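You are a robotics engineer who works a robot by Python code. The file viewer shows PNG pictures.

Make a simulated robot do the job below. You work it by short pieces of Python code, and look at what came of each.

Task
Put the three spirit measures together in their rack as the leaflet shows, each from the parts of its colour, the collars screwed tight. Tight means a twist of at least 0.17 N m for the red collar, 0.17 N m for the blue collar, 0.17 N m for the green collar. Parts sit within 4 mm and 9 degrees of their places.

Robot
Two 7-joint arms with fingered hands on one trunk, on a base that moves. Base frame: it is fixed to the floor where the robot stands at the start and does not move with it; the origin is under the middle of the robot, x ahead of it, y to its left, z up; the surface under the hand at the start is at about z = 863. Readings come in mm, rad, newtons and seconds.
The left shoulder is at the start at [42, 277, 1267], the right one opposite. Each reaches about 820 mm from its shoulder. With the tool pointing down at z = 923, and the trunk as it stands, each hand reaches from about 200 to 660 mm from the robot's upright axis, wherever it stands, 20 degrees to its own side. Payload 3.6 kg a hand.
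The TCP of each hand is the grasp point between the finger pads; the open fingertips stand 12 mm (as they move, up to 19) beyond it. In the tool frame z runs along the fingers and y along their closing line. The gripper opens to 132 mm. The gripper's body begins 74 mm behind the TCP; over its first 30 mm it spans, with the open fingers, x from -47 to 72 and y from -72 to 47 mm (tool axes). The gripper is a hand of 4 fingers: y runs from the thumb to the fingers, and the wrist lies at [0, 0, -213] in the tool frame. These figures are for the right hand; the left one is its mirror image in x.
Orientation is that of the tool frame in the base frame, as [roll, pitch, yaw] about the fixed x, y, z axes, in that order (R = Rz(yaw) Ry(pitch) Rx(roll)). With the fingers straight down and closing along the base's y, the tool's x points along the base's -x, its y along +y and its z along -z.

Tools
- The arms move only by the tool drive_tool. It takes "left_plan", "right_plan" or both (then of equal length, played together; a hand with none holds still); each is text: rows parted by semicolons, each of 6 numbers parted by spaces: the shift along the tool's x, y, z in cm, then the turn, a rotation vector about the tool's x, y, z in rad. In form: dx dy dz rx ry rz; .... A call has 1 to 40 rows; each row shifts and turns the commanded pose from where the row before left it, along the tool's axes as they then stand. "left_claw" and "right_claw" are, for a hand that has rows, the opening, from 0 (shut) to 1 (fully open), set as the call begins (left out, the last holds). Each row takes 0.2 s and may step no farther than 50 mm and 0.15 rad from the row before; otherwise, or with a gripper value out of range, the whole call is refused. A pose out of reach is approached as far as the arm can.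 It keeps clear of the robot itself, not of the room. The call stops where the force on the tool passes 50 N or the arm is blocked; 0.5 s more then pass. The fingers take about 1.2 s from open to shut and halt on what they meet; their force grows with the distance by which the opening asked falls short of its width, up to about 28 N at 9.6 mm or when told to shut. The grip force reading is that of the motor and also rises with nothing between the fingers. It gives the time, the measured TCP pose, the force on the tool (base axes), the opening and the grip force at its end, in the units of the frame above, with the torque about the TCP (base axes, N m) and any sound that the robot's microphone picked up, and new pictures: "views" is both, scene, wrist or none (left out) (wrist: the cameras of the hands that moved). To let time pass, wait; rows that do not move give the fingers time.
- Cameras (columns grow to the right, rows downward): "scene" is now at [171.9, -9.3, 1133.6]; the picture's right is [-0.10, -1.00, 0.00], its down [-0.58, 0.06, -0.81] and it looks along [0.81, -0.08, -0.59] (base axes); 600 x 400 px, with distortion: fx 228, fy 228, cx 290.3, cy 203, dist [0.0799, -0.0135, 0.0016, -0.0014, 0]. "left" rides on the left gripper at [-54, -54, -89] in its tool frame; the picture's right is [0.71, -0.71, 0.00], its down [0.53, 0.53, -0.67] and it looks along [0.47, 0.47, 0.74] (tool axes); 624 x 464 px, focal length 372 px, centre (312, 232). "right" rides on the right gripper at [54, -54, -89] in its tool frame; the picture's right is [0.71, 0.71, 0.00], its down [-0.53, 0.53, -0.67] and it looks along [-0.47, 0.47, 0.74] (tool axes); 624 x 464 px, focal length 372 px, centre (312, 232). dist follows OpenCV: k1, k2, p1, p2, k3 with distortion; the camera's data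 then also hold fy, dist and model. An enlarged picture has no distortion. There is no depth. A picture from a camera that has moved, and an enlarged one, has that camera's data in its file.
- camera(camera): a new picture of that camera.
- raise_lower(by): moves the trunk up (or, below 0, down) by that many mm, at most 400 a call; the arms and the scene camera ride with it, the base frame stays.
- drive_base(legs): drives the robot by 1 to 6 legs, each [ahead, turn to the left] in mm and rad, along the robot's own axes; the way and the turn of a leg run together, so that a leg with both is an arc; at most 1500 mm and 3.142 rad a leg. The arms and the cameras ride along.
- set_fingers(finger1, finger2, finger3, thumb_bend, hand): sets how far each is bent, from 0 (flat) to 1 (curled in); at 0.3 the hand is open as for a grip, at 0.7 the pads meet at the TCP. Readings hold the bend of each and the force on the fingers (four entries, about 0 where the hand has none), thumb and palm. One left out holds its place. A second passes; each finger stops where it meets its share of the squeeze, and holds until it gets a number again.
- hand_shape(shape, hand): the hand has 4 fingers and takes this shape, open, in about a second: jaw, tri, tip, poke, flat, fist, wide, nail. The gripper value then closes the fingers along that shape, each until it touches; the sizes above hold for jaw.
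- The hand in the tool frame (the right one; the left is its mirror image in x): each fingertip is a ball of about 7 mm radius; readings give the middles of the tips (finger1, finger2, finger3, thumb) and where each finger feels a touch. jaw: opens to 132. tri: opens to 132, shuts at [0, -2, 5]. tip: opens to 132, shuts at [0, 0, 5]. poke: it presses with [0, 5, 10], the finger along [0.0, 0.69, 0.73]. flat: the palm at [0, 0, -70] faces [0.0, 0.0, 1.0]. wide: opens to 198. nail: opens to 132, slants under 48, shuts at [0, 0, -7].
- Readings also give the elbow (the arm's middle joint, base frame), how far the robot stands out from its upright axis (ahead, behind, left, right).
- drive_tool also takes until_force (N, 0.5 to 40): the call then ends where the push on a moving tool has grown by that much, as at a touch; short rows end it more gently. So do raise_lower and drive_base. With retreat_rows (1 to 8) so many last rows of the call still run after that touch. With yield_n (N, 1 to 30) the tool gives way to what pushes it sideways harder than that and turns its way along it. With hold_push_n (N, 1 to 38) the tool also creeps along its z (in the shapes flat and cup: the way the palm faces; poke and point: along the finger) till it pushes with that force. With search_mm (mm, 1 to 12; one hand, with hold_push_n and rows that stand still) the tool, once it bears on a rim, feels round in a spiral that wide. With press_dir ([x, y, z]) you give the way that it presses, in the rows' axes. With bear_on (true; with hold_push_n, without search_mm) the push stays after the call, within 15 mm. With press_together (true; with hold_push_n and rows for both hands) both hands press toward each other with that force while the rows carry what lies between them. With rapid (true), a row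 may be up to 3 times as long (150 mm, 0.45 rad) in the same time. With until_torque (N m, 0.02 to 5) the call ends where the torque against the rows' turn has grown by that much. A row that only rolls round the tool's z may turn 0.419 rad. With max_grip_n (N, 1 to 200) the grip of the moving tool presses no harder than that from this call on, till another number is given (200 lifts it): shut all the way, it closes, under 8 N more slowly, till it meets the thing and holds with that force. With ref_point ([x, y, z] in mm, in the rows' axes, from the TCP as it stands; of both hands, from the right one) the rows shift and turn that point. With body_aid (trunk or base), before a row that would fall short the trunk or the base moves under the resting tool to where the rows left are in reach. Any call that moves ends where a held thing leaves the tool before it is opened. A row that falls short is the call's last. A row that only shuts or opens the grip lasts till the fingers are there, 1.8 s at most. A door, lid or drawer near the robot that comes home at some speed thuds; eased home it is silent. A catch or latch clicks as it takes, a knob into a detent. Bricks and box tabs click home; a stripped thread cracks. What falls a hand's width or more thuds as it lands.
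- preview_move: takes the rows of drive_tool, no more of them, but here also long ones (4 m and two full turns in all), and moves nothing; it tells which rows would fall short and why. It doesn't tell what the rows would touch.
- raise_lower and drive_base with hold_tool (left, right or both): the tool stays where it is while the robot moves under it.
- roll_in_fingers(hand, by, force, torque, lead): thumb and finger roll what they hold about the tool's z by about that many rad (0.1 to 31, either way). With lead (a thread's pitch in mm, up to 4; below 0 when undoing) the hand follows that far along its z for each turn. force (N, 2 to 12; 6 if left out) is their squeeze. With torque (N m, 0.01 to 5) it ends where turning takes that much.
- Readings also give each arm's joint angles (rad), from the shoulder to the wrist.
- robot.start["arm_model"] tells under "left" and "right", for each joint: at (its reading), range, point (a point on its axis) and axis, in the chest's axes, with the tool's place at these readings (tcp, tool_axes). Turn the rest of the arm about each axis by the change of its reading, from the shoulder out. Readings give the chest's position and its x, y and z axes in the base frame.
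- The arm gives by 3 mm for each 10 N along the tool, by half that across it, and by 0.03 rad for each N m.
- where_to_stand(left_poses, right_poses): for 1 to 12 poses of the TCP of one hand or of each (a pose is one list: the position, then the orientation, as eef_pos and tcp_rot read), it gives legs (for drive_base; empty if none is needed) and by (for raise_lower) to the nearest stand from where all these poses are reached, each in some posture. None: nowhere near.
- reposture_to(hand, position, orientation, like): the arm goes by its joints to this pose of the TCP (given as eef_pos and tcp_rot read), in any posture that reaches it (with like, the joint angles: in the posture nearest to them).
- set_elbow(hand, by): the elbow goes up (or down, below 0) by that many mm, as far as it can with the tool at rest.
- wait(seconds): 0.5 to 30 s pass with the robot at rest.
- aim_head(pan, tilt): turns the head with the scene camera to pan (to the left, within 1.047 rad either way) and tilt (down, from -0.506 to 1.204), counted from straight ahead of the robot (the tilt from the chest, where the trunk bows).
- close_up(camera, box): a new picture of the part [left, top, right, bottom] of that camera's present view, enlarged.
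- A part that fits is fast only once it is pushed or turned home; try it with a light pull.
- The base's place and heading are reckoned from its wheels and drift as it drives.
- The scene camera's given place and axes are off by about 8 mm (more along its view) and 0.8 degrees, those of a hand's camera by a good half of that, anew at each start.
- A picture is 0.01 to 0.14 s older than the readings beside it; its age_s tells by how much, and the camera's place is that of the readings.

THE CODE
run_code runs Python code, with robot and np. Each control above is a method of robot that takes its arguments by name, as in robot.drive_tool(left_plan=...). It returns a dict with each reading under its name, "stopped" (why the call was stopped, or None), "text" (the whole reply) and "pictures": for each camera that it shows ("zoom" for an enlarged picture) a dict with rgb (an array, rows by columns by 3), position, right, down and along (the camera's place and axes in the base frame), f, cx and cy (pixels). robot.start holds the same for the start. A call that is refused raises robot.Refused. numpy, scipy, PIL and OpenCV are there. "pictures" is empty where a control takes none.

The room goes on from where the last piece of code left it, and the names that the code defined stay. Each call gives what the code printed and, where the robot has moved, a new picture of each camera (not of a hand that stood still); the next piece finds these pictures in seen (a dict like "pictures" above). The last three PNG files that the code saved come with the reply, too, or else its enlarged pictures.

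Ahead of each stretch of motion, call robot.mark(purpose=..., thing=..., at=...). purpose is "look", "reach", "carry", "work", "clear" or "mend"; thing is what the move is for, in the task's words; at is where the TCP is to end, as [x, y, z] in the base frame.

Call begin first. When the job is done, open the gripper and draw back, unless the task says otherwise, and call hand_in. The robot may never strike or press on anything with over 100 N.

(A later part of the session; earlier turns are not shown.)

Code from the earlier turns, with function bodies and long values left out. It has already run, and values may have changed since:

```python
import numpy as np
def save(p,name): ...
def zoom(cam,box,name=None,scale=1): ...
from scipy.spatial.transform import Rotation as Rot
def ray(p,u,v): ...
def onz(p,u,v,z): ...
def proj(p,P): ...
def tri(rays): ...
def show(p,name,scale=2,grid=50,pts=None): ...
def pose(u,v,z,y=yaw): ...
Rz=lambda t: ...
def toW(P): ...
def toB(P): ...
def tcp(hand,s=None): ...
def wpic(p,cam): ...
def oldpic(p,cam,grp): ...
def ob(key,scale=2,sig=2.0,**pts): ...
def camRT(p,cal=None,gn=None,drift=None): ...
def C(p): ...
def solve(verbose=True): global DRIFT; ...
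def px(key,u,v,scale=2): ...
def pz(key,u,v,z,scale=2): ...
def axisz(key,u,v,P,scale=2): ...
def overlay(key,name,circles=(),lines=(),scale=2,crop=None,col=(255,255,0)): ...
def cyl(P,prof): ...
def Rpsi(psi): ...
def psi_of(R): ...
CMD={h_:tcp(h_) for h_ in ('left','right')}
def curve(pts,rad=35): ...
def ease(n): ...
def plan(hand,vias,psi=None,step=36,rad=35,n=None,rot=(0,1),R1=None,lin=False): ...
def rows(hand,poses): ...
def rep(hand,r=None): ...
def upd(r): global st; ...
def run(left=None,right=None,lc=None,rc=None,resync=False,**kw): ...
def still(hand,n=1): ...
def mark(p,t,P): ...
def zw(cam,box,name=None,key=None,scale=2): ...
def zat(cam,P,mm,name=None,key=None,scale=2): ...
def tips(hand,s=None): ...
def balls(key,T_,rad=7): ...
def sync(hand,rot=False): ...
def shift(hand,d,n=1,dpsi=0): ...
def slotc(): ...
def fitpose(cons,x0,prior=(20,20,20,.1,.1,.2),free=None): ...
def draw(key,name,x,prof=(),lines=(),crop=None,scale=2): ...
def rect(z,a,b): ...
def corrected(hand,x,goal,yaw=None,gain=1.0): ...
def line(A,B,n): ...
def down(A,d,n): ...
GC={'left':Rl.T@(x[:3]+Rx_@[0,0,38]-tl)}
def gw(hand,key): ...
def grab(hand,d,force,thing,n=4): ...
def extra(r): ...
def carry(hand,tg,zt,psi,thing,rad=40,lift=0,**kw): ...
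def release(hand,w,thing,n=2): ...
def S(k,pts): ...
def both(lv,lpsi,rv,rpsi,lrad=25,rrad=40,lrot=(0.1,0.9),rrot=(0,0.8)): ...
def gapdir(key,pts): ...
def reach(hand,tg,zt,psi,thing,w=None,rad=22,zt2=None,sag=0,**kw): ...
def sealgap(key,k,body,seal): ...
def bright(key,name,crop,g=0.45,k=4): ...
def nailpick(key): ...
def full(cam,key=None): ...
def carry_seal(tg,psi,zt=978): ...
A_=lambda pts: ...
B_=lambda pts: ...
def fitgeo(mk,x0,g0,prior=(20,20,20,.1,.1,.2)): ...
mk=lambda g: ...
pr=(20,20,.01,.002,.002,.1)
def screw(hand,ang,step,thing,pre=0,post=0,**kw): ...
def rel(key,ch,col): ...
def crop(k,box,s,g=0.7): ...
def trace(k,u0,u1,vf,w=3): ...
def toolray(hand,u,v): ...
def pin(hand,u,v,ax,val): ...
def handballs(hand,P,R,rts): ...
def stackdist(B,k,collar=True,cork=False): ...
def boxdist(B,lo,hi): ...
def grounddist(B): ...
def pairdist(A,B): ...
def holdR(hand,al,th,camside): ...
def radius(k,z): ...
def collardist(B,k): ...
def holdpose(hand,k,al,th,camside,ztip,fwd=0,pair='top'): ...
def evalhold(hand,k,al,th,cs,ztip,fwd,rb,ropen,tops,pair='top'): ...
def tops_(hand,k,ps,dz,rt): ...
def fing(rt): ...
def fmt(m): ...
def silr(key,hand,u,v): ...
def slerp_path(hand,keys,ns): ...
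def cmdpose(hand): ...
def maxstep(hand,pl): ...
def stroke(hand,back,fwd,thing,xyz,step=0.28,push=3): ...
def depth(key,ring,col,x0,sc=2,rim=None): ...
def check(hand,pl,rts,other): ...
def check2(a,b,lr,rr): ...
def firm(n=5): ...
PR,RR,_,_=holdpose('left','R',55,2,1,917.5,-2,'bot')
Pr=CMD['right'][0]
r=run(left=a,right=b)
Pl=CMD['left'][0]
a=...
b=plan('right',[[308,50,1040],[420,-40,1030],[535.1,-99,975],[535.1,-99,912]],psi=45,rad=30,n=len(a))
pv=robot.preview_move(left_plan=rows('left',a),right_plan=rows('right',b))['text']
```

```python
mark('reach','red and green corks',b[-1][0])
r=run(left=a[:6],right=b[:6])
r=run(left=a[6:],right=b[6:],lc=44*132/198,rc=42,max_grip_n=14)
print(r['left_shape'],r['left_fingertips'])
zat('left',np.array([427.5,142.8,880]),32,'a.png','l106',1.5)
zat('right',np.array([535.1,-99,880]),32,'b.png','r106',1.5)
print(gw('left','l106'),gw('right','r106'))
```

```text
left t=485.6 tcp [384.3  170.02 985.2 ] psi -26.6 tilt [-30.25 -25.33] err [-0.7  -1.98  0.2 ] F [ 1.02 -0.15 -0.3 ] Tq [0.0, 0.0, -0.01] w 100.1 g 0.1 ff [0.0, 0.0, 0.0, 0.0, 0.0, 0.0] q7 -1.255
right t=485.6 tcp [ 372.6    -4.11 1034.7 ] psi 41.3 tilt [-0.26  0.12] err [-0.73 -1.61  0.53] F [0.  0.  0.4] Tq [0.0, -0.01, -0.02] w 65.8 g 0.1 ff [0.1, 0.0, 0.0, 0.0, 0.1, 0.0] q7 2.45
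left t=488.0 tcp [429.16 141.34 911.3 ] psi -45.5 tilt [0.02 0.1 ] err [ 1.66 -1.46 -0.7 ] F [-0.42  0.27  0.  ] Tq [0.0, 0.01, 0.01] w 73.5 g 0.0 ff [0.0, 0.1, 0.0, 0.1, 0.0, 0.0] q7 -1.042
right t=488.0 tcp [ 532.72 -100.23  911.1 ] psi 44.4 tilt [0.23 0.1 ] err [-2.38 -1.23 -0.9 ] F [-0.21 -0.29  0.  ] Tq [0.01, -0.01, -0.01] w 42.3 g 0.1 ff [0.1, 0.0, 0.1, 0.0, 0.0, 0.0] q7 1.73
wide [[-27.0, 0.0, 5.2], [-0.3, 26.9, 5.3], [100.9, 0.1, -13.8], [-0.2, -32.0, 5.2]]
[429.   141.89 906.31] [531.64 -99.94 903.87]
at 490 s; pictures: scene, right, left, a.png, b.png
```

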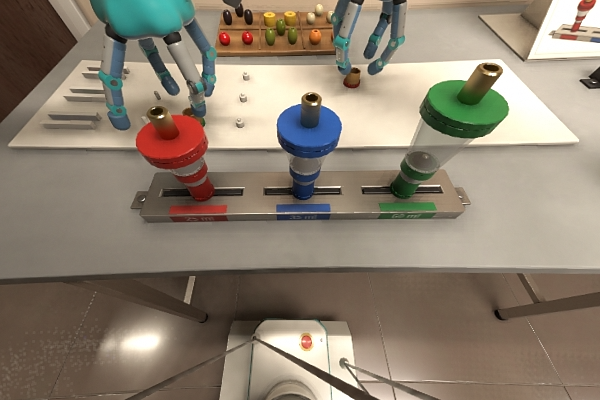

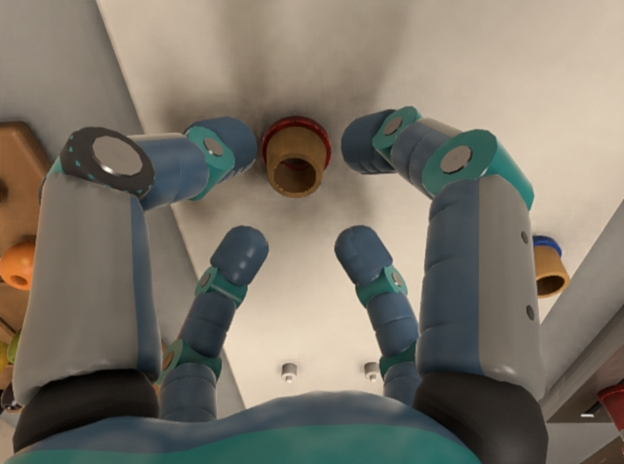

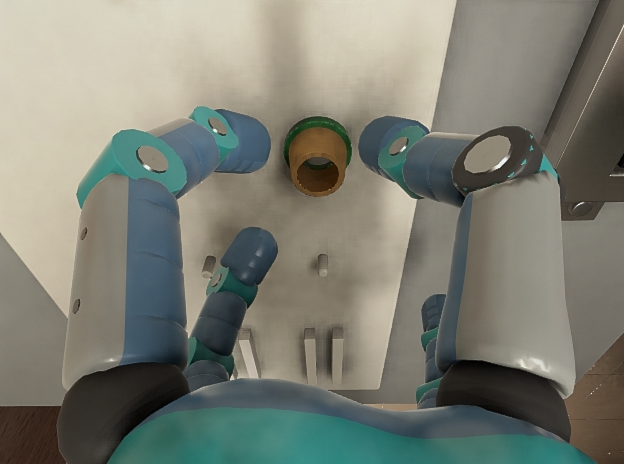

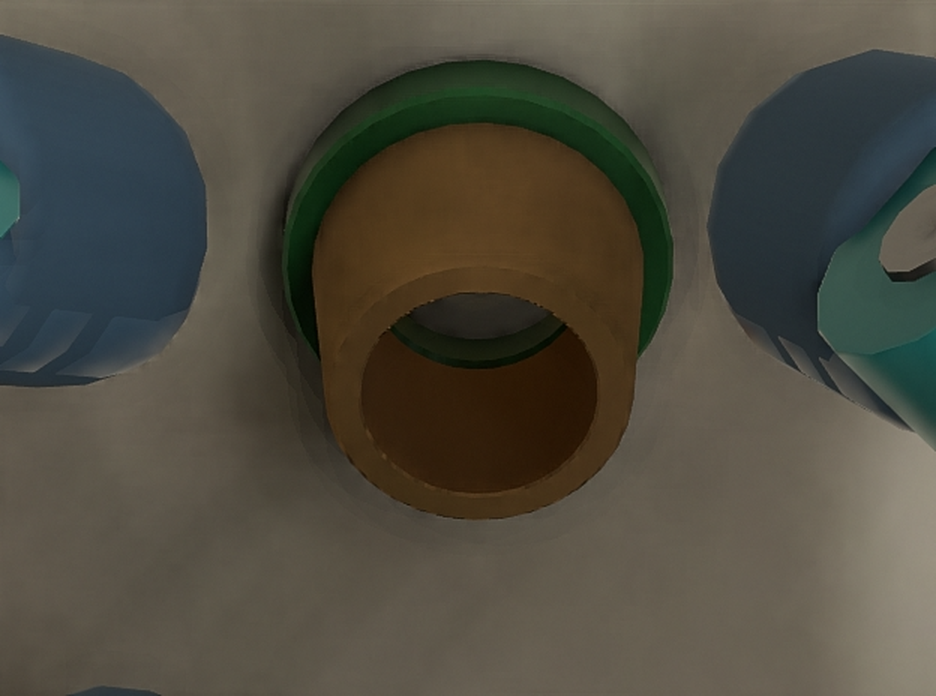

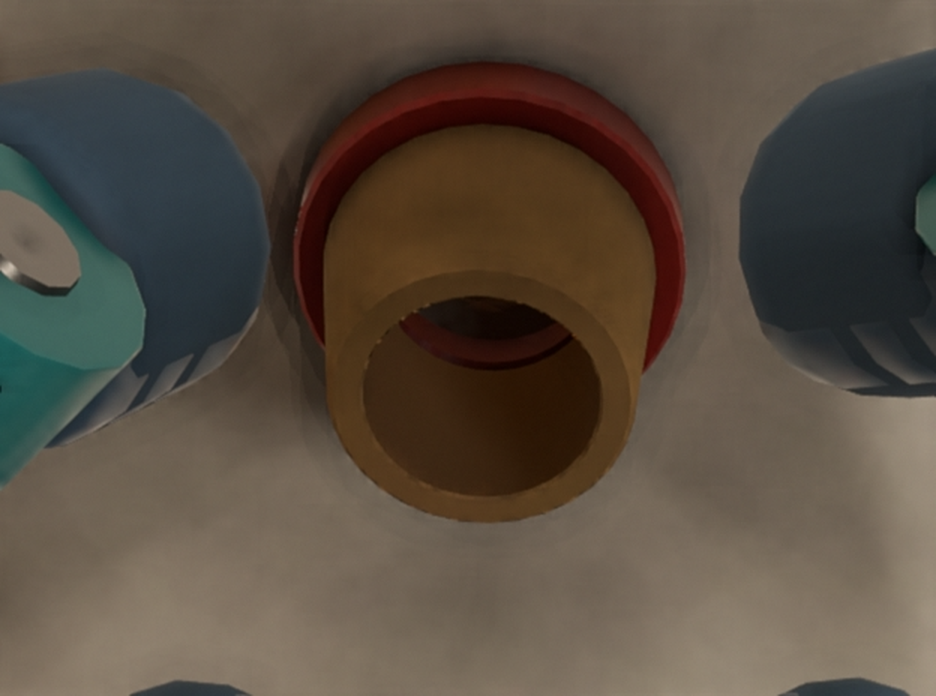

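```python
def tipsnow(hand):
    t=robot.preview_move(**{hand+'_plan':'0 0 0 0 0 0'})['text']
    F=np.array(eval([l for l in t.split('\n') if l.startswith(hand+' fingertips')][0].split(': ')[1])); P,R=CMD[hand]
    return np.array([R.T@(toW(f)-P) for f in F]).round(0)
print(tipsnow('left'), r['left_finger forces'], r['left_bend'], r.get('left_touch'))
cG=fitpose([('l106','c',(21,7.5),S(1.5,[(360,395),(598,395),(480,292),(480,492)])),('l106','c',(21,9.8),S(1.5,[(480,266),(480,519)])),('l106','c',(3.5,14),S(1.5,[(284,260),(674,260),(480,85)]))],[427.5,142.8,866.6,0,0,0],prior=(20,20,1.5,.003,.003,.1))
cR=fitpose([('r106','c',(21,7.5),S(1.5,[(363,398),(602,398),(483,296),(483,496)])),('r106','c',(21,9.8),S(1.5,[(483,270),(483,522)])),('r106','c',(3.5,14),S(1.5,[(294,255),(686,262),(490,86)]))],[535.1,-99,866.6,0,0,0],prior=(20,20,1.5,.003,.003,.1))
dG=cG[:3]-gw('left','l106'); dR=cR[:3]-gw('right','r106'); print(dG,dR)
```

```text
[[-30.  -0.   4.]
 [ -2.  29.   4.]
 [ 42.   0.   4.]
 [ -2. -29.   4.]] [0.0, 0.1, 0.0, 0.1, 0.0, 0.0] [0.58, 0.58, 0.0, 0.54] None
pose [426.87 142.13 866.53] deg [0.08 0.02 0.02] res mm [ 0.39  0.3   0.42  0.02 -0.04 -0.02 -0.05  0.04 -0.4 ]
pose [533.9  -99.84 866.68] deg [ 0.07 -0.02  0.92] res mm [ 0.32  0.37  0.42  0.05 -0.05 -0.05  0.04 -0.02 -0.39]
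[ -2.13   0.24 -39.78] [  2.26   0.1  -37.2 ]
at 491 s; pictures: scene, left
```

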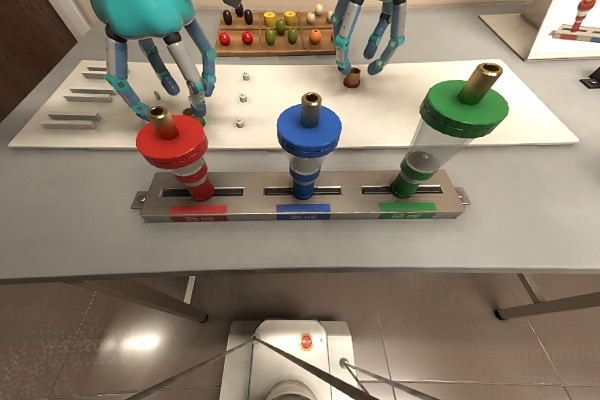

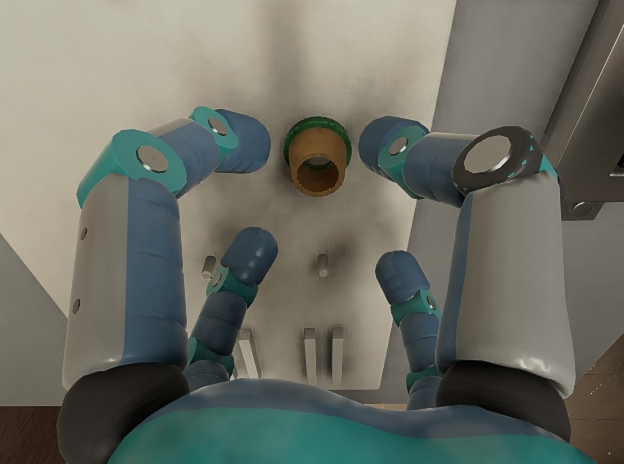

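```python
a=shift('left',[-2.1,0.2,-26],4); b=shift('right',[2.2,0.1,-25],4)
mark('reach','red and green corks',b[-1][0])
r=run(left=a,right=b)
print(r['left_fingertips'])
zat('left',np.array([427.5,142.8,880]),36,'a.png','l107',1)
zat('right',np.array([535.1,-99,880]),36,'b.png','r107',1)
print(gw('left','l107'),gw('right','r107'))
```

```text
left t=491.9 tcp [425.73 143.04 885.7 ] psi -45.4 tilt [0.02 0.1 ] err [ 0.33  0.04 -0.3 ] F [-0.41 -0.05 -0.1 ] Tq [0.01, -0.02, 0.02] w 43.7 g 0.1 ff [0.0, 0.1, 0.1, 0.1, 0.0, 0.0] q7 -1.028
right t=491.9 tcp [ 536.9  -100.26  886.7 ] psi 44.4 tilt [0.23 0.1 ] err [-0.4  -1.36 -0.3 ] F [0.48 0.72 0.6 ] Tq [0.01, -0.01, 0.01] w 42.3 g 0.1 ff [0.0, 0.0, 0.0, 0.1, 0.0, 0.0] q7 1.695
[[-29.1, 0.2, 4.6], [0.3, 28.8, 4.9], [28.4, -0.2, 4.5], [-0.1, -28.0, 4.9]]
[424.92 142.95 879.79] [ 534.87 -100.95  879.47]
at 492 s; pictures: scene, right, left, a.png, b.png
```

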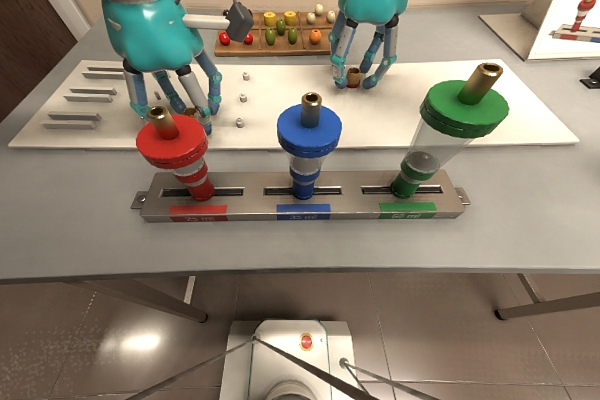

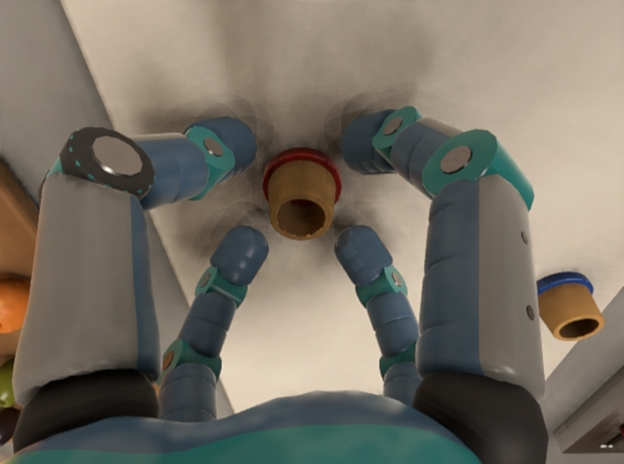

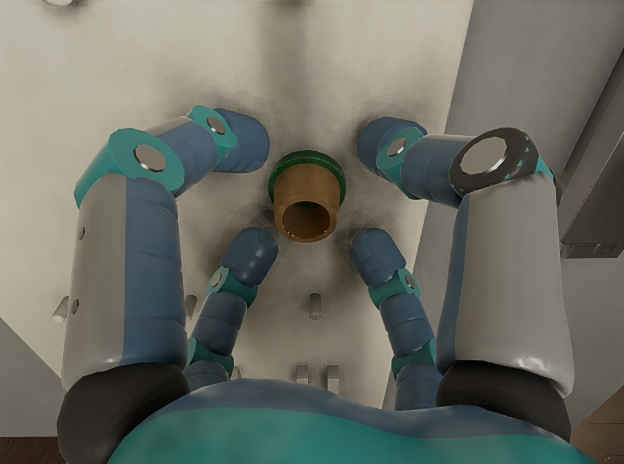

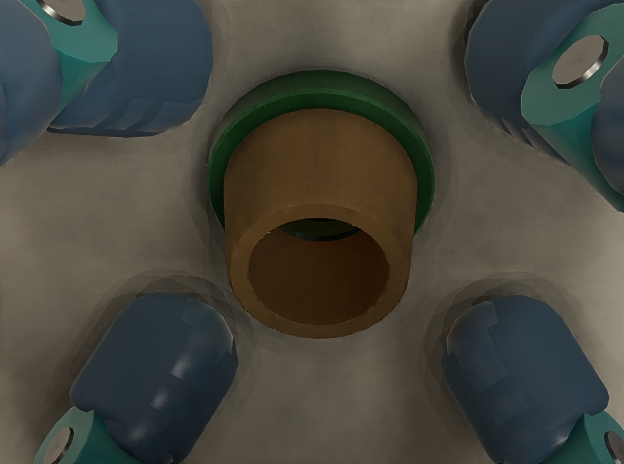

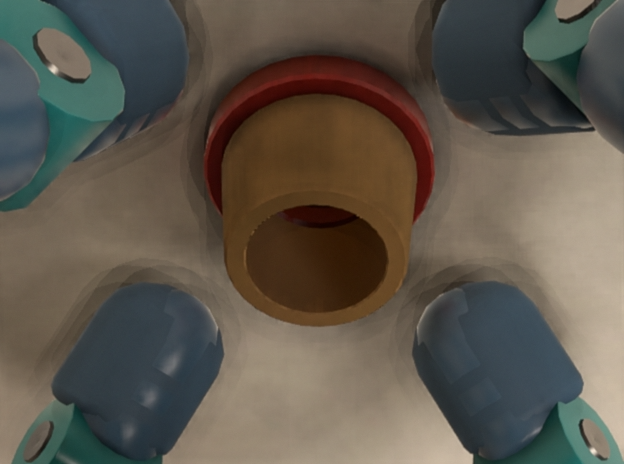

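```python
a=shift('left',[1.7,-0.5,0])*4; b=shift('right',[-0.5,0.5,0])*4
r=run(left=a,right=b,lc=0,rc=0,max_grip_n=14)
print(r['left_fingertips'],r['right_fingertips'])
assert r['left_gripper_force']>9 and r['right_gripper_force']>9
sync('left'); Pl=CMD['left'][0]
a=plan('left',[[Pl[0],Pl[1],1000],[350,-30,1052],[306.5,-124.3,1052],[306.5,-124.3,1035]],psi=-45,rad=40)
check2(a,[tcp('right')]*len(a),[15]*4,[15]*4)
pv=robot.preview_move(left_plan=rows('left',a))['text']; assert 'every row is in reach' in pv,pv
mark('carry','green cork',a[-1][0])
r=run(left=a)
zat('left',np.array([306.5,-124.3,1012]),30,'a.png','l108',2)
zat('scene',np.array([306.5,-124.3,1010]),32,'b.png','s108',2)
print(gw('left','l108'))
```

```text
left t=493.1 tcp [428.6  141.13 887.5 ] psi -45.5 tilt [0.02 0.1 ] err [ 1.5  -1.37  1.5 ] F [-1.28 -1.13  1.3 ] Tq [-0.01, -0.03, -0.01] w 13.2 g 5.4 ff [1.3, 1.8, 1.6, 0.1, 2.1, 0.0] q7 -1.035
right t=493.1 tcp [534.86 -99.96 887.8 ] psi 44.4 tilt [0.39 0.26] err [-1.94 -1.56  0.8 ] F [-1.08  0.02  0.9 ] Tq [0.01, -0.04, -0.02] w 14.9 g 2.8 ff [1.1, 1.5, 0.9, 0.0, 1.8, 0.0] q7 1.696
[[-16.5, -0.2, 5.7], [0.1, 16.5, 6.2], [16.0, 0.1, 6.1], [-0.5, -13.8, 5.3]] [[14.5, 0.8, 6.5], [-0.3, 18.3, 5.1], [-16.9, -0.2, 5.0], [0.5, -13.5, 6.6]]
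Traceback (most recent call last):
  File "code217", line 4, in <module>
    assert r['left_gripper_force']>9 and r['right_gripper_force']>9
           ^^^^^^^^^^^^^^^^^^^^^^^^^^^^^^^^^^^^^^^^^^^^^^^^^^^^^^^^
AssertionError
at 493 s; pictures: scene, right, left
```

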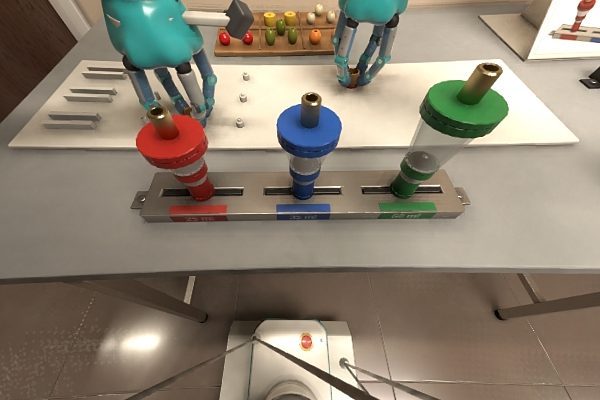

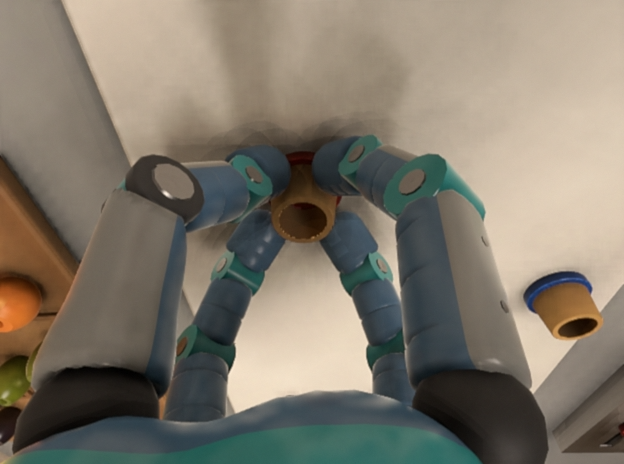

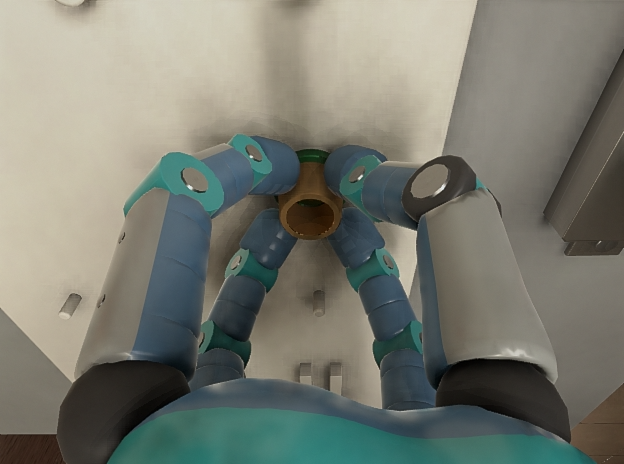

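```python
r=run(left=still('left',3),right=still('right',3))
print(r['left_fingertips'],r['right_fingertips'])
assert min(r['left_finger forces'][:3])>3
sync('left'); Pl=CMD['left'][0]
a=plan('left',[[Pl[0],Pl[1],1000],[350,-30,1052],[306.5,-124.3,1052],[306.5,-124.3,1036]],psi=-45,rad=40)
check2(a,[tcp('right')]*len(a),[15]*4,[15]*4)
pv=robot.preview_move(left_plan=rows('left',a))['text']; assert 'every row is in reach' in pv,pv
mark('carry','green cork',a[-1][0])
r=run(left=a)
zat('left',np.array([306.5,-124.3,1012]),30,'a.png','l108',2)
zat('scene',np.array([306.5,-124.3,1010]),32,'b.png','s108',2)
print(gw('left','l108'))
```

```text
left t=493.8 tcp [428.51 140.24 886.6 ] psi -45.5 tilt [0.02 0.1 ] err [ 1.41 -2.26  0.6 ] F [0.17 0.39 0.1 ] Tq [0.02, -0.02, -0.04] w 17.0 g 14.0 ff [12.7, 13.0, 12.6, 0.0, 13.1, 0.1] q7 -1.035
right t=493.8 tcp [ 536.  -100.7  886.6] psi 44.4 tilt [0.39 0.26] err [-0.8 -2.3 -0.4] F [-0.29 -0.64 -0.3 ] Tq [0.02, -0.02, 0.0] w 16.5 g 10.0 ff [7.2, 9.0, 8.5, 0.0, 8.3, 0.0] q7 1.696
[[-13.8, 0.0, 5.6], [-0.5, 16.5, 4.4], [13.8, -0.3, 4.8], [0.5, -13.1, 5.2]] [[13.5, 0.4, 4.3], [-0.6, 18.2, 5.1], [-15.6, -0.3, 4.0], [-0.2, -11.4, 4.7]]
hands 97(cam) Lground 20(f0_2) Rground 8(f0_2) LR 58(palm) LB 54(f2_2) LG 16(f1_2) RR 234(f1_0) RB 170(palm) RG 152(palm)
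left t=497.1 tcp [ 303.01 -120.5  1035.8 ] psi -45.5 tilt [0.51 0.02] err [-3.49  3.8  -0.2 ] F [-0.6  -0.12 -0.3 ] Tq [0.0, 0.01, 0.01] w 16.7 g 14.3 ff [12.1, 13.0, 11.9, 0.0, 12.9, 0.0] q7 -0.586
[ 301.98 -120.44 1029.69]
at 497 s; pictures: scene, left, a.png, b.png
```

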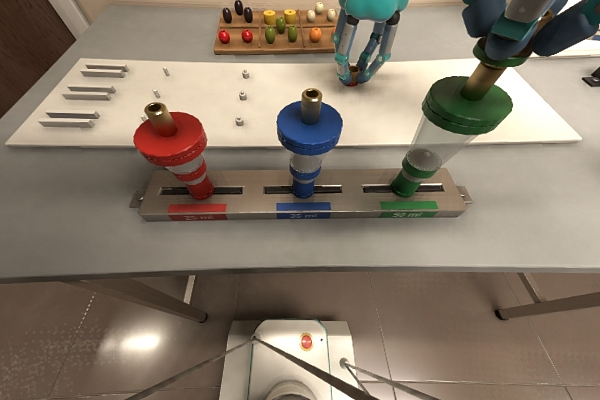

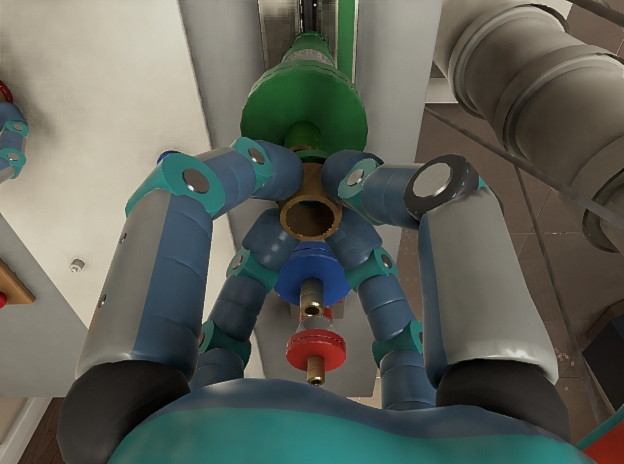

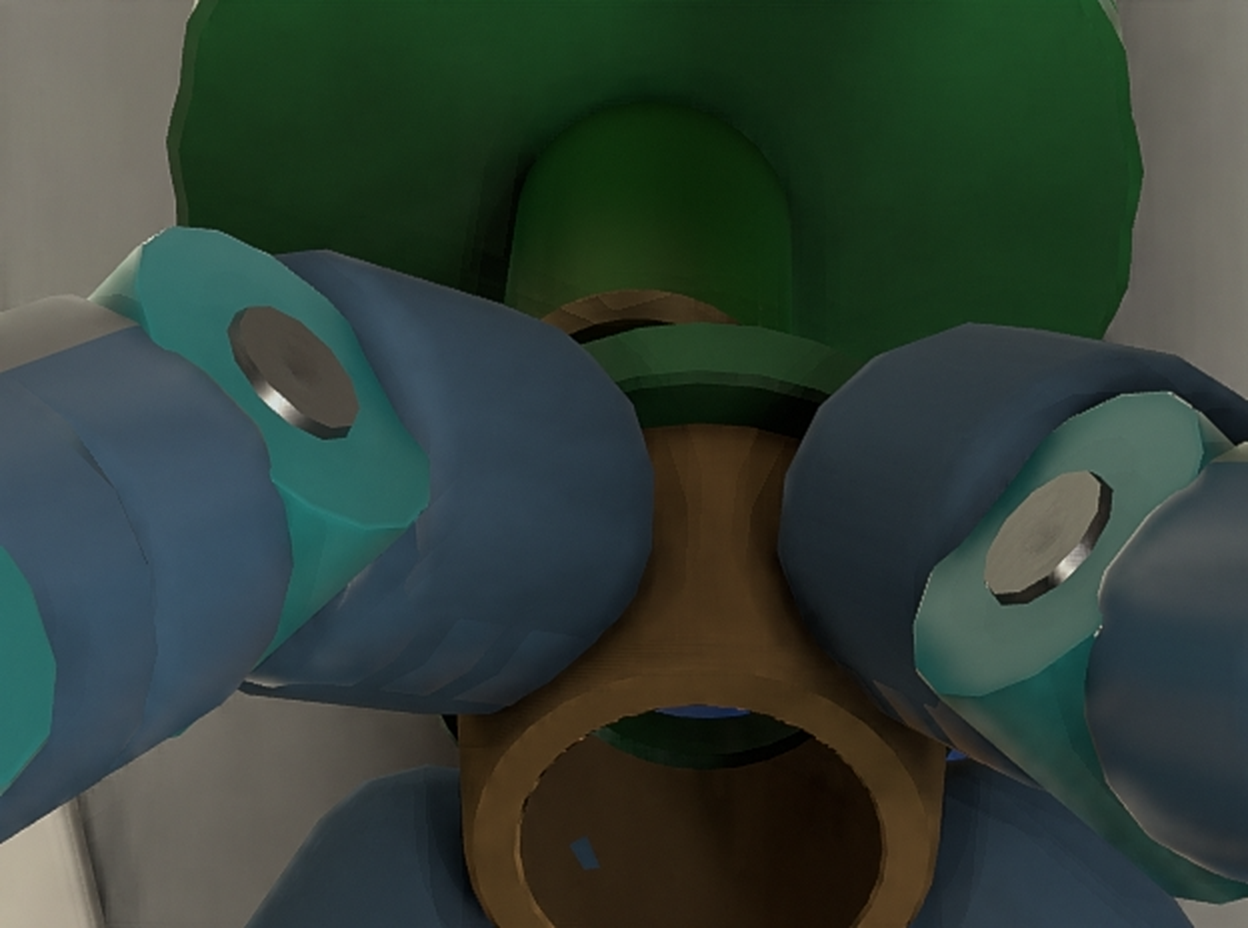

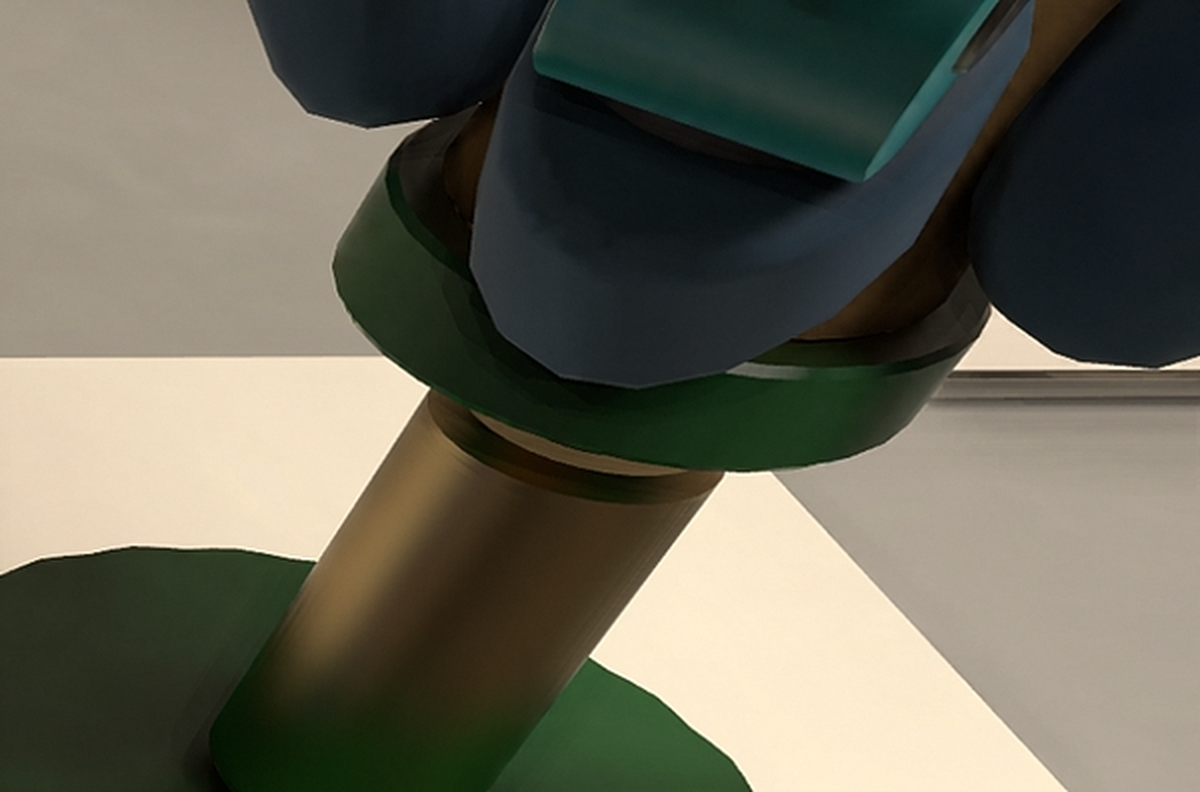

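```python
c=fitpose([('l108','c',(0,14),[(700,323),(620,333),(800,337)]),('l108','c',(3.5,14),[(710,371),(640,378),(800,385)]),('l108','c',(21,7.5),[(519,845),(884,845),(700,706)]),('l108','c',(21,9.8),[(700,671),(470,860),(933,860)]),
 ('s108','c',(0,14),[(332,268),(385,357),(520,430),(740,472),(860,455)]),('s108','c',(3.5,14),[(386,180),(430,258),(800,378),(900,372),(990,315)])],[302,-120.4,1016,0,0,0],prior=(20,20,20,.03,.03,.1))
t=fitpose([('l108','c',(33.5,7.15),[(645,290),(560,312),(725,312)]),('l108','c',(12,26.2),[(167,145),(1144,172)]),('l108','c',(13,7.15),[(655,100),(550,150),(760,150)]),
 ('s108','c',(33.5,7.15),[(428,405),(480,462),(620,502),(700,493)]),('s108','c',(34.5,6.2),[(500,437),(620,475)]),('s108','c',(13,7.15),[(210,750)]),('s108','c',(12,26.2),[(135,547),(640,685),(735,762)])],[306.5,-124.3,974,0,0,0],prior=(20,20,20,.02,.02,.1))
Rt=Rot.from_rotvec([t[3],t[4],0]).as_matrix(); top=t[:3]+Rt@[0,0,34.5]; print(top,top-c[:3])
```

```text
pose [ 302.57 -119.38 1015.53] deg [ 1.09  0.57 -0.2 ] res mm [ 0.3   0.29  0.29 -0.16 -0.25 -0.15  0.04  0.66  0.73  0.18 -0.22  0.35  0.5   0.67  0.56  0.1  -0.38  0.13 -0.25 -0.95 -1.06  0.07]
pose [ 306.   -124.31  974.61] deg [-0.68  0.22  0.12] res mm [ 0.5   0.14  0.72  0.1   0.75  0.18 -0.31  0.38  0.81  0.03 -0.33 -0.37  0.11 -0.18  0.55  0.68  0.2  -0.01]
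[ 306.13 -123.9  1009.1 ] [ 3.56 -4.52 -6.43]
at 497 s; pictures: none, as the robot has not moved
```

```python
a=shift('left',[3.5,-4.5,-3.5],2)
mark('carry','green cork',a[-1][0])
r=run(left=a)
zat('left',np.array([306.5,-124.3,1012]),30,'a.png','l109',2)
zat('scene',np.array([306.5,-124.3,1010]),32,'b.png','s109',2)
print(gw('left','l109'))
```

```text
left t=498.0 tcp [ 307.22 -125.11 1031.  ] psi -45.6 tilt [ 0.47 -0.02] err [-2.78  3.69 -1.5 ] F [-0.32 -0.01 -0.7 ] Tq [0.03, 0.03, 0.0] w 16.7 g 13.8 ff [12.2, 13.0, 11.7, 0.1, 12.9, 0.0] q7 -0.602
[ 305.43 -124.16 1025.06]
at 498 s; pictures: scene, left, a.png, b.png
```

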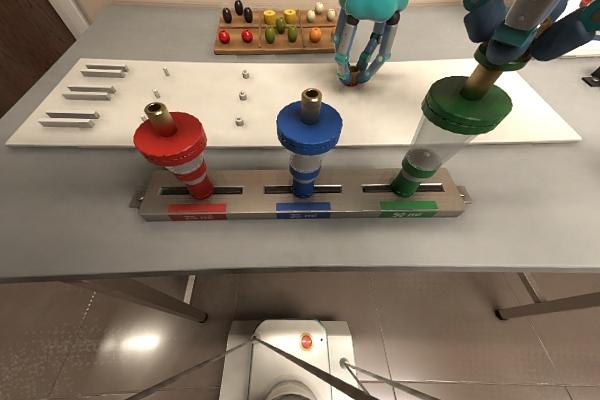

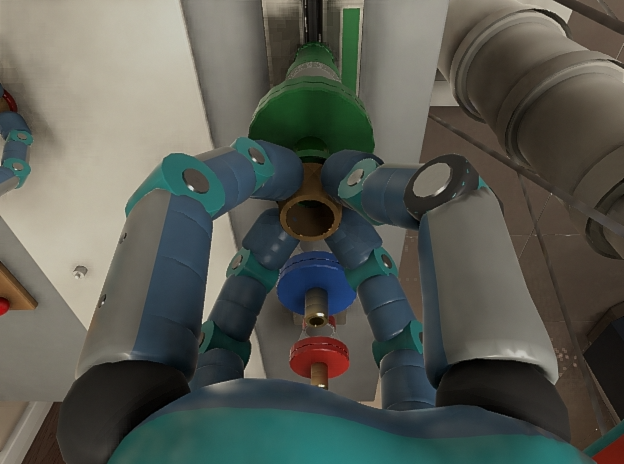

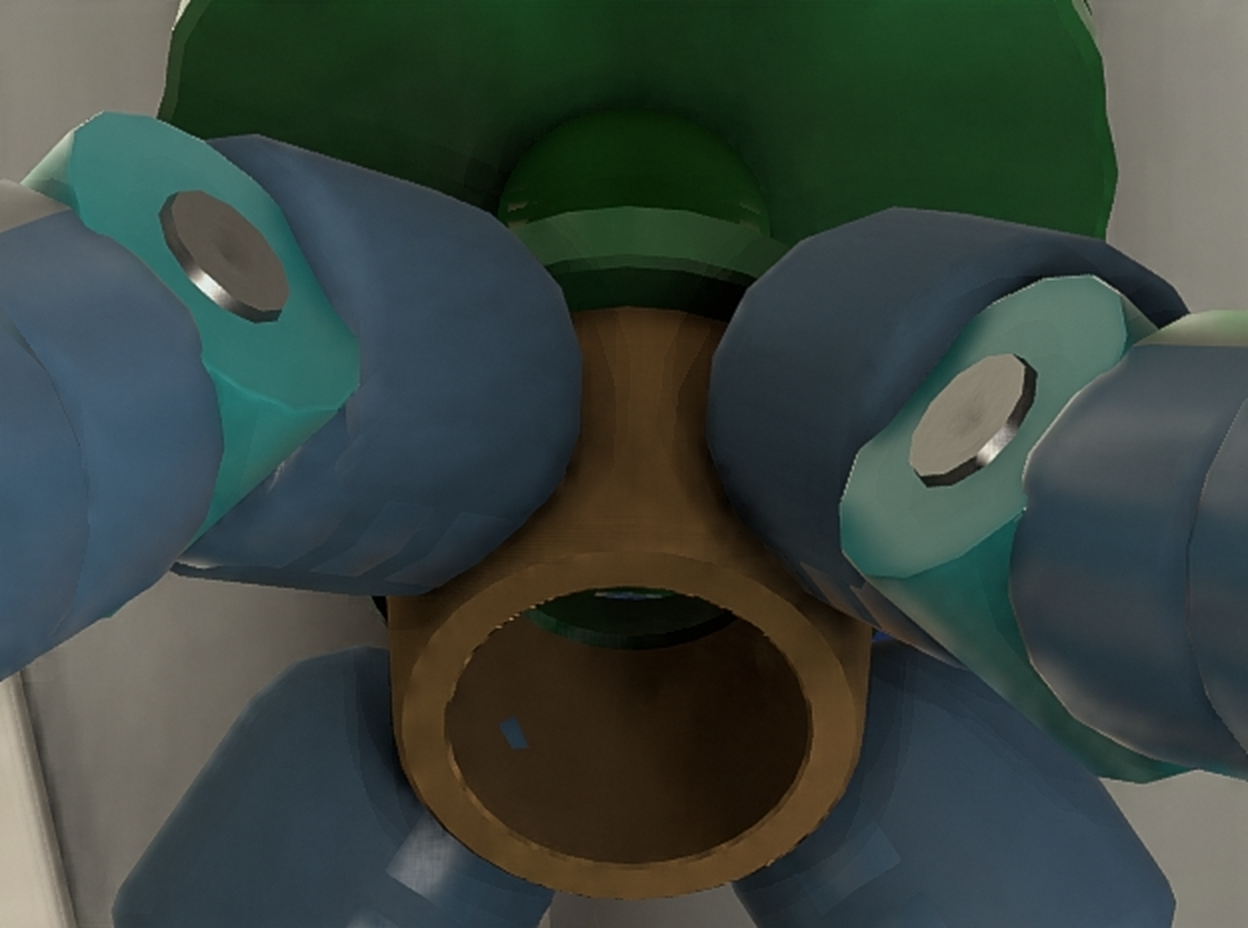

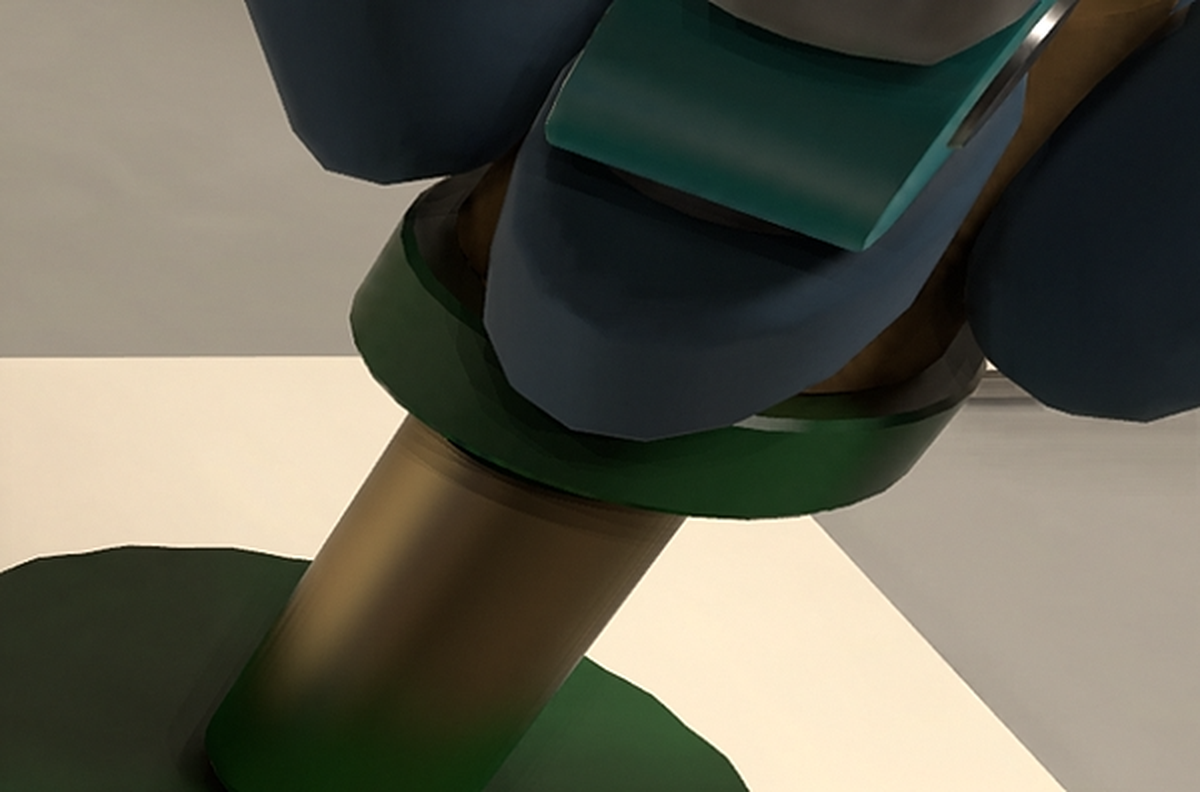

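```python
c2=fitpose([('l109','c',(0,14),[(632,207),(550,217),(730,221)]),('l109','c',(3.5,14),[(640,255),(570,262),(730,269)]),('l109','c',(21,7.5),[(444,728),(812,728),(628,587)]),('l109','c',(21,9.8),[(628,551),(400,742),(860,742)]),
 ('s109','c',(0,14),[(350,318),(400,405),(530,480),(745,519),(860,502)]),('s109','c',(3.5,14),[(401,236),(445,312),(800,431),(900,424),(985,368)])],[306,-124,1011,0,0,0],prior=(20,20,20,.03,.03,.1))
d=top-c2[:3]; print(d)
assert np.linalg.norm(d[:2])<2.5
A=shift('left',[d[0]*0.8,d[1]*0.8,-1])[0]
pl_=[A]+down(A,28,8)
mark('carry','green cork',pl_[-1][0])
r=run(left=pl_,until_force=5)
zat('scene',np.array([306.5,-124.3,1000]),42,'b.png','s110',1.5)
print(gw('left',[full('left','l110'),'l110'][1]))
```

```text
pose [ 305.43 -123.76 1011.64] deg [ 0.92  1.54 -1.3 ] res mm [ 0.09  0.19 -0.01 -0.37 -0.39 -0.43  0.41  0.42  0.69  0.2  -0.05  0.07  0.06  0.49  0.78  0.36 -0.1  -0.27 -0.43 -0.53 -0.66  0.21]
[ 0.7  -0.14 -2.54]
  > heard: snap
left t=500.5 tcp [ 306.44 -126.15 1006.9 ] psi -45.6 tilt [ 0.47 -0.02] err [-4.12  2.76  3.4 ] F [0.43 0.27 3.2 ] Tq [0.01, 0.0, 0.0] w 16.8 g 13.8 ff [13.1, 13.5, 13.3, 0.1, 13.3, 0.0] q7 -0.6
STOPPED: stopped in row 9 (left hand): the force on the tool changed by as much as was asked; the commanded pose now lies on the row's line, as far along as the tool got
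[ 306.52 -125.5  1000.87]
at 500 s; pictures: scene, left, b.png
```

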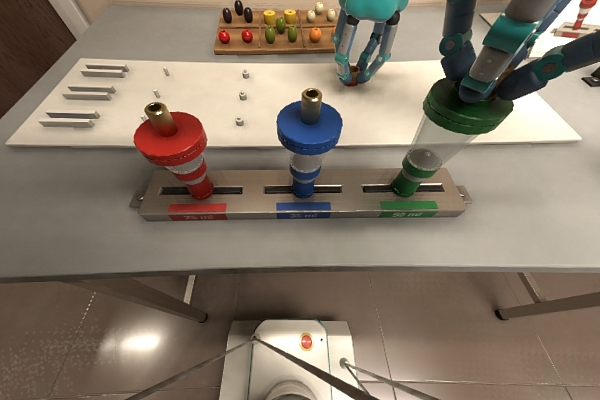

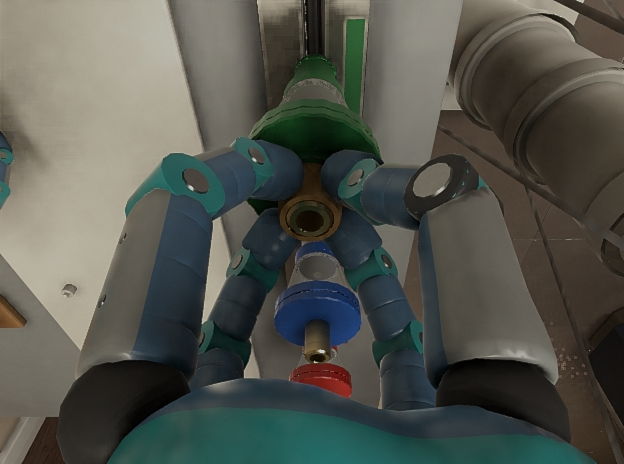

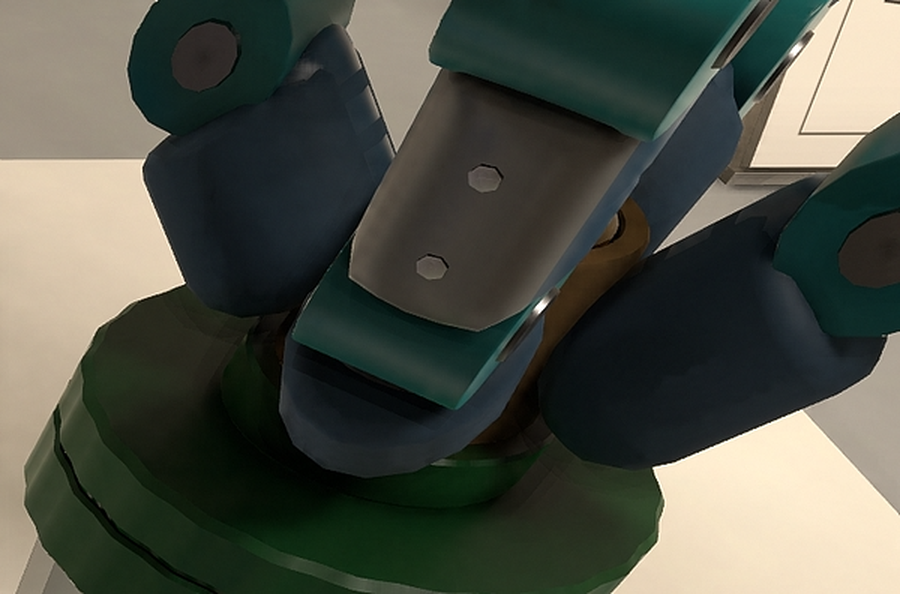

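```python
LW=lambda w: w*132/198
r=release('left',LW(44),'green cork')
CMD['left']=(cmdpose('left'),CMD['left'][1]); Pl=CMD['left'][0]
a=plan('left',[[Pl[0],Pl[1],1042],[416.9,-36.1,1020],[416.9,-36.1,912]],psi=-45,rad=25)
check2(a,[tcp('right')]*len(a),[29]*4,[15]*4)
pv=robot.preview_move(left_plan=rows('left',a))['text']; assert 'every row is in reach' in pv,pv
mark('reach','blue cork',a[-1][0])
r=run(left=a)
zat('left',np.array([416.9,-36.1,880]),32,'a.png','l111',1.5)
zat('scene',np.array([306.5,-124.3,995]),45,'b.png','s111',1.5)
print(gw('left','l111'),r['left_fingertips'])
```

```text
left t=502.2 tcp [ 306.53 -126.12 1006.  ] psi -45.6 tilt [ 0.47 -0.02] err [ 0.09  0.04 -0.9 ] F [-0.5  -0.08  0.2 ] Tq [0.0, 0.0, -0.03] w 44.4 g 0.1 ff [0.1, 0.0, 0.0, 0.1, 0.0, 0.1] q7 -0.6
hands 24(f0_0) Lground 34(f0_2) Rground 8(f0_2) LR 94(f2_0) LB 39(f2_0) LG 14(f1_2) RR 234(f1_0) RB 170(palm) RG 152(palm)
left t=504.7 tcp [416.01 -36.   912.4 ] psi -45.1 tilt [-0.27 -0.1 ] err [-0.89  0.1   0.4 ] F [ 0.9   0.45 -0.6 ] Tq [-0.02, -0.03, -0.01] w 44.4 g 0.0 ff [0.0, 0.1, 0.0, 0.1, 0.0, 0.0] q7 -0.925
[414.97 -35.33 906.51] [[-28.1, 0.2, 5.2], [0.3, 27.8, 5.1], [28.3, -0.1, 5.0], [0.3, -29.1, 4.9]]
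at 505 s; pictures: scene, left, a.png, b.png
```

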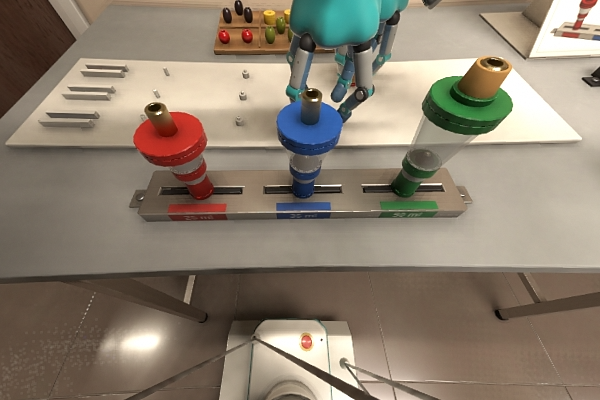

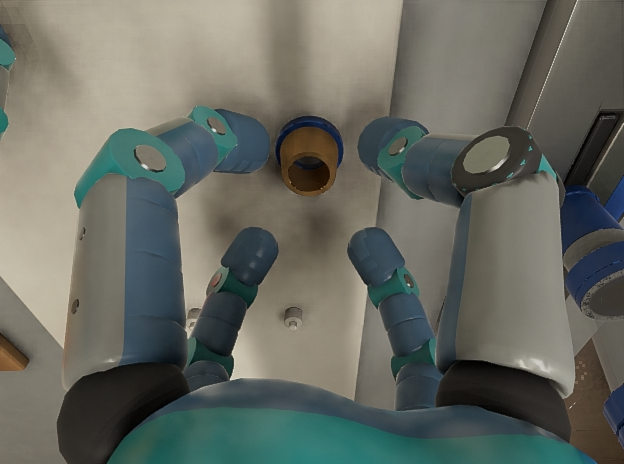

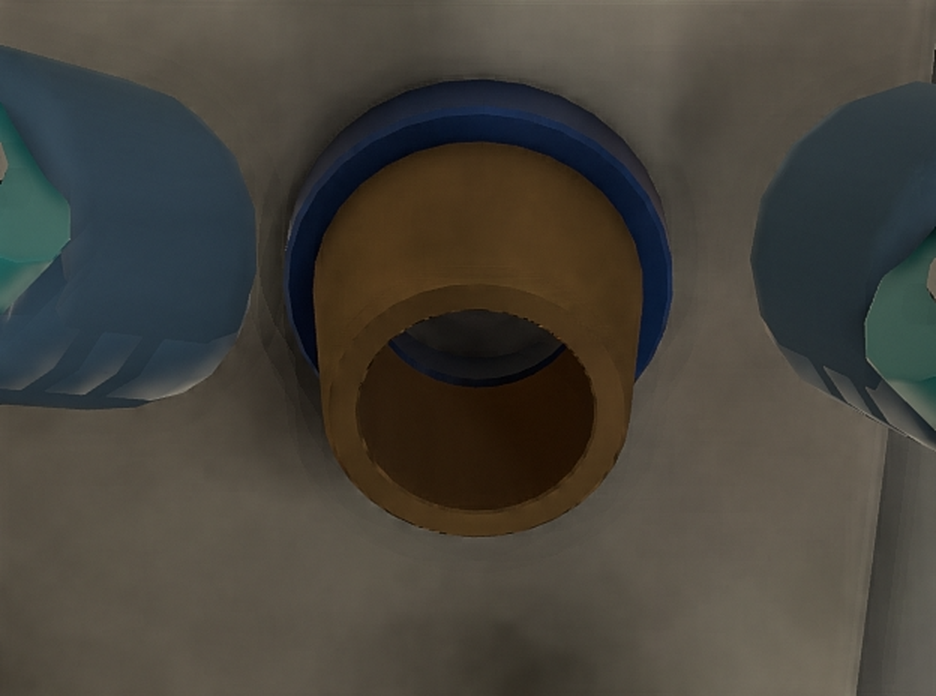

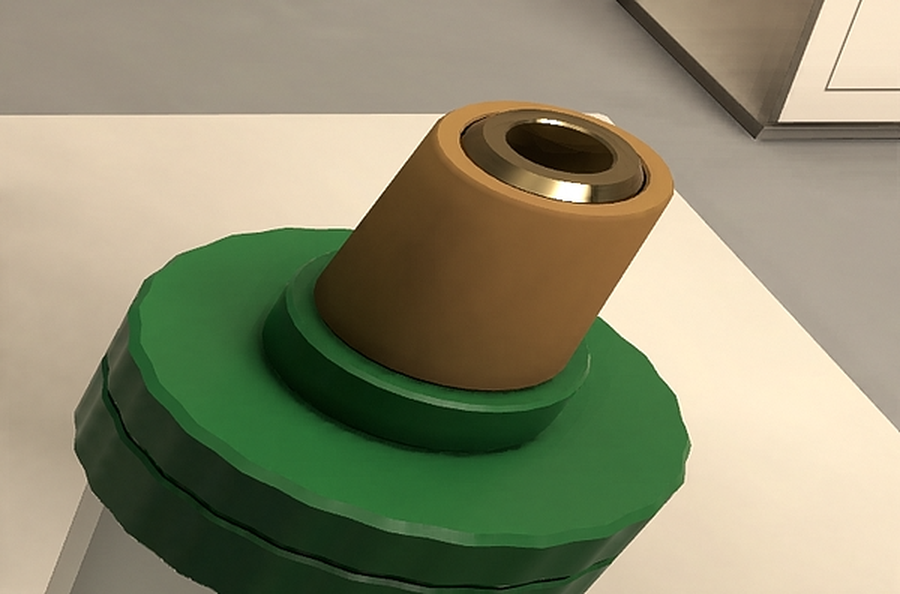

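```python
print(tcp('left'),tcp('right'))
print(CMD)
```

```text
(array([416.01, -36.  , 912.4 ]), array([[-0.71,  0.71, -0.  ],
       [ 0.71,  0.71, -0.  ],
       [ 0.  , -0.  , -1.  ]])) (array([ 535.87, -100.65,  886.7 ]), array([[-0.71, -0.7 ,  0.01],
       [-0.7 ,  0.71,  0.  ],
       [-0.01, -0.  , -1.  ]]))
{'left': (array([416.9, -36.1, 912. ]), array([[-0.71,  0.71,  0.  ],
       [ 0.71,  0.71, -0.  ],
       [-0.  ,  0.  , -1.  ]])), 'right': (array([536.8, -98.4, 887. ]), array([[-0.71, -0.71, -0.  ],
       [-0.71,  0.71,  0.  ],
       [ 0.  , -0.  , -1.  ]]))}
at 505 s; pictures: none, as the robot has not moved
```

```python
print(pr); print(GC)
p=zat('left',[416,-36,880],32,name='a.png',key='l112',scale=1.5)
p=zat('scene',[305,-10,950],190,name='b.png',key='s112',scale=2)
print(gw('left','l112'))
```

```text
(20, 20, 0.01, 0.002, 0.002, 0.1)
{'left': array([ -0.01,  -8.76, 125.13]), 'right': array([ -4.  ,  -9.87, 124.16])}
[414.97 -35.33 906.51]
at 505 s; pictures: a.png, b.png
```

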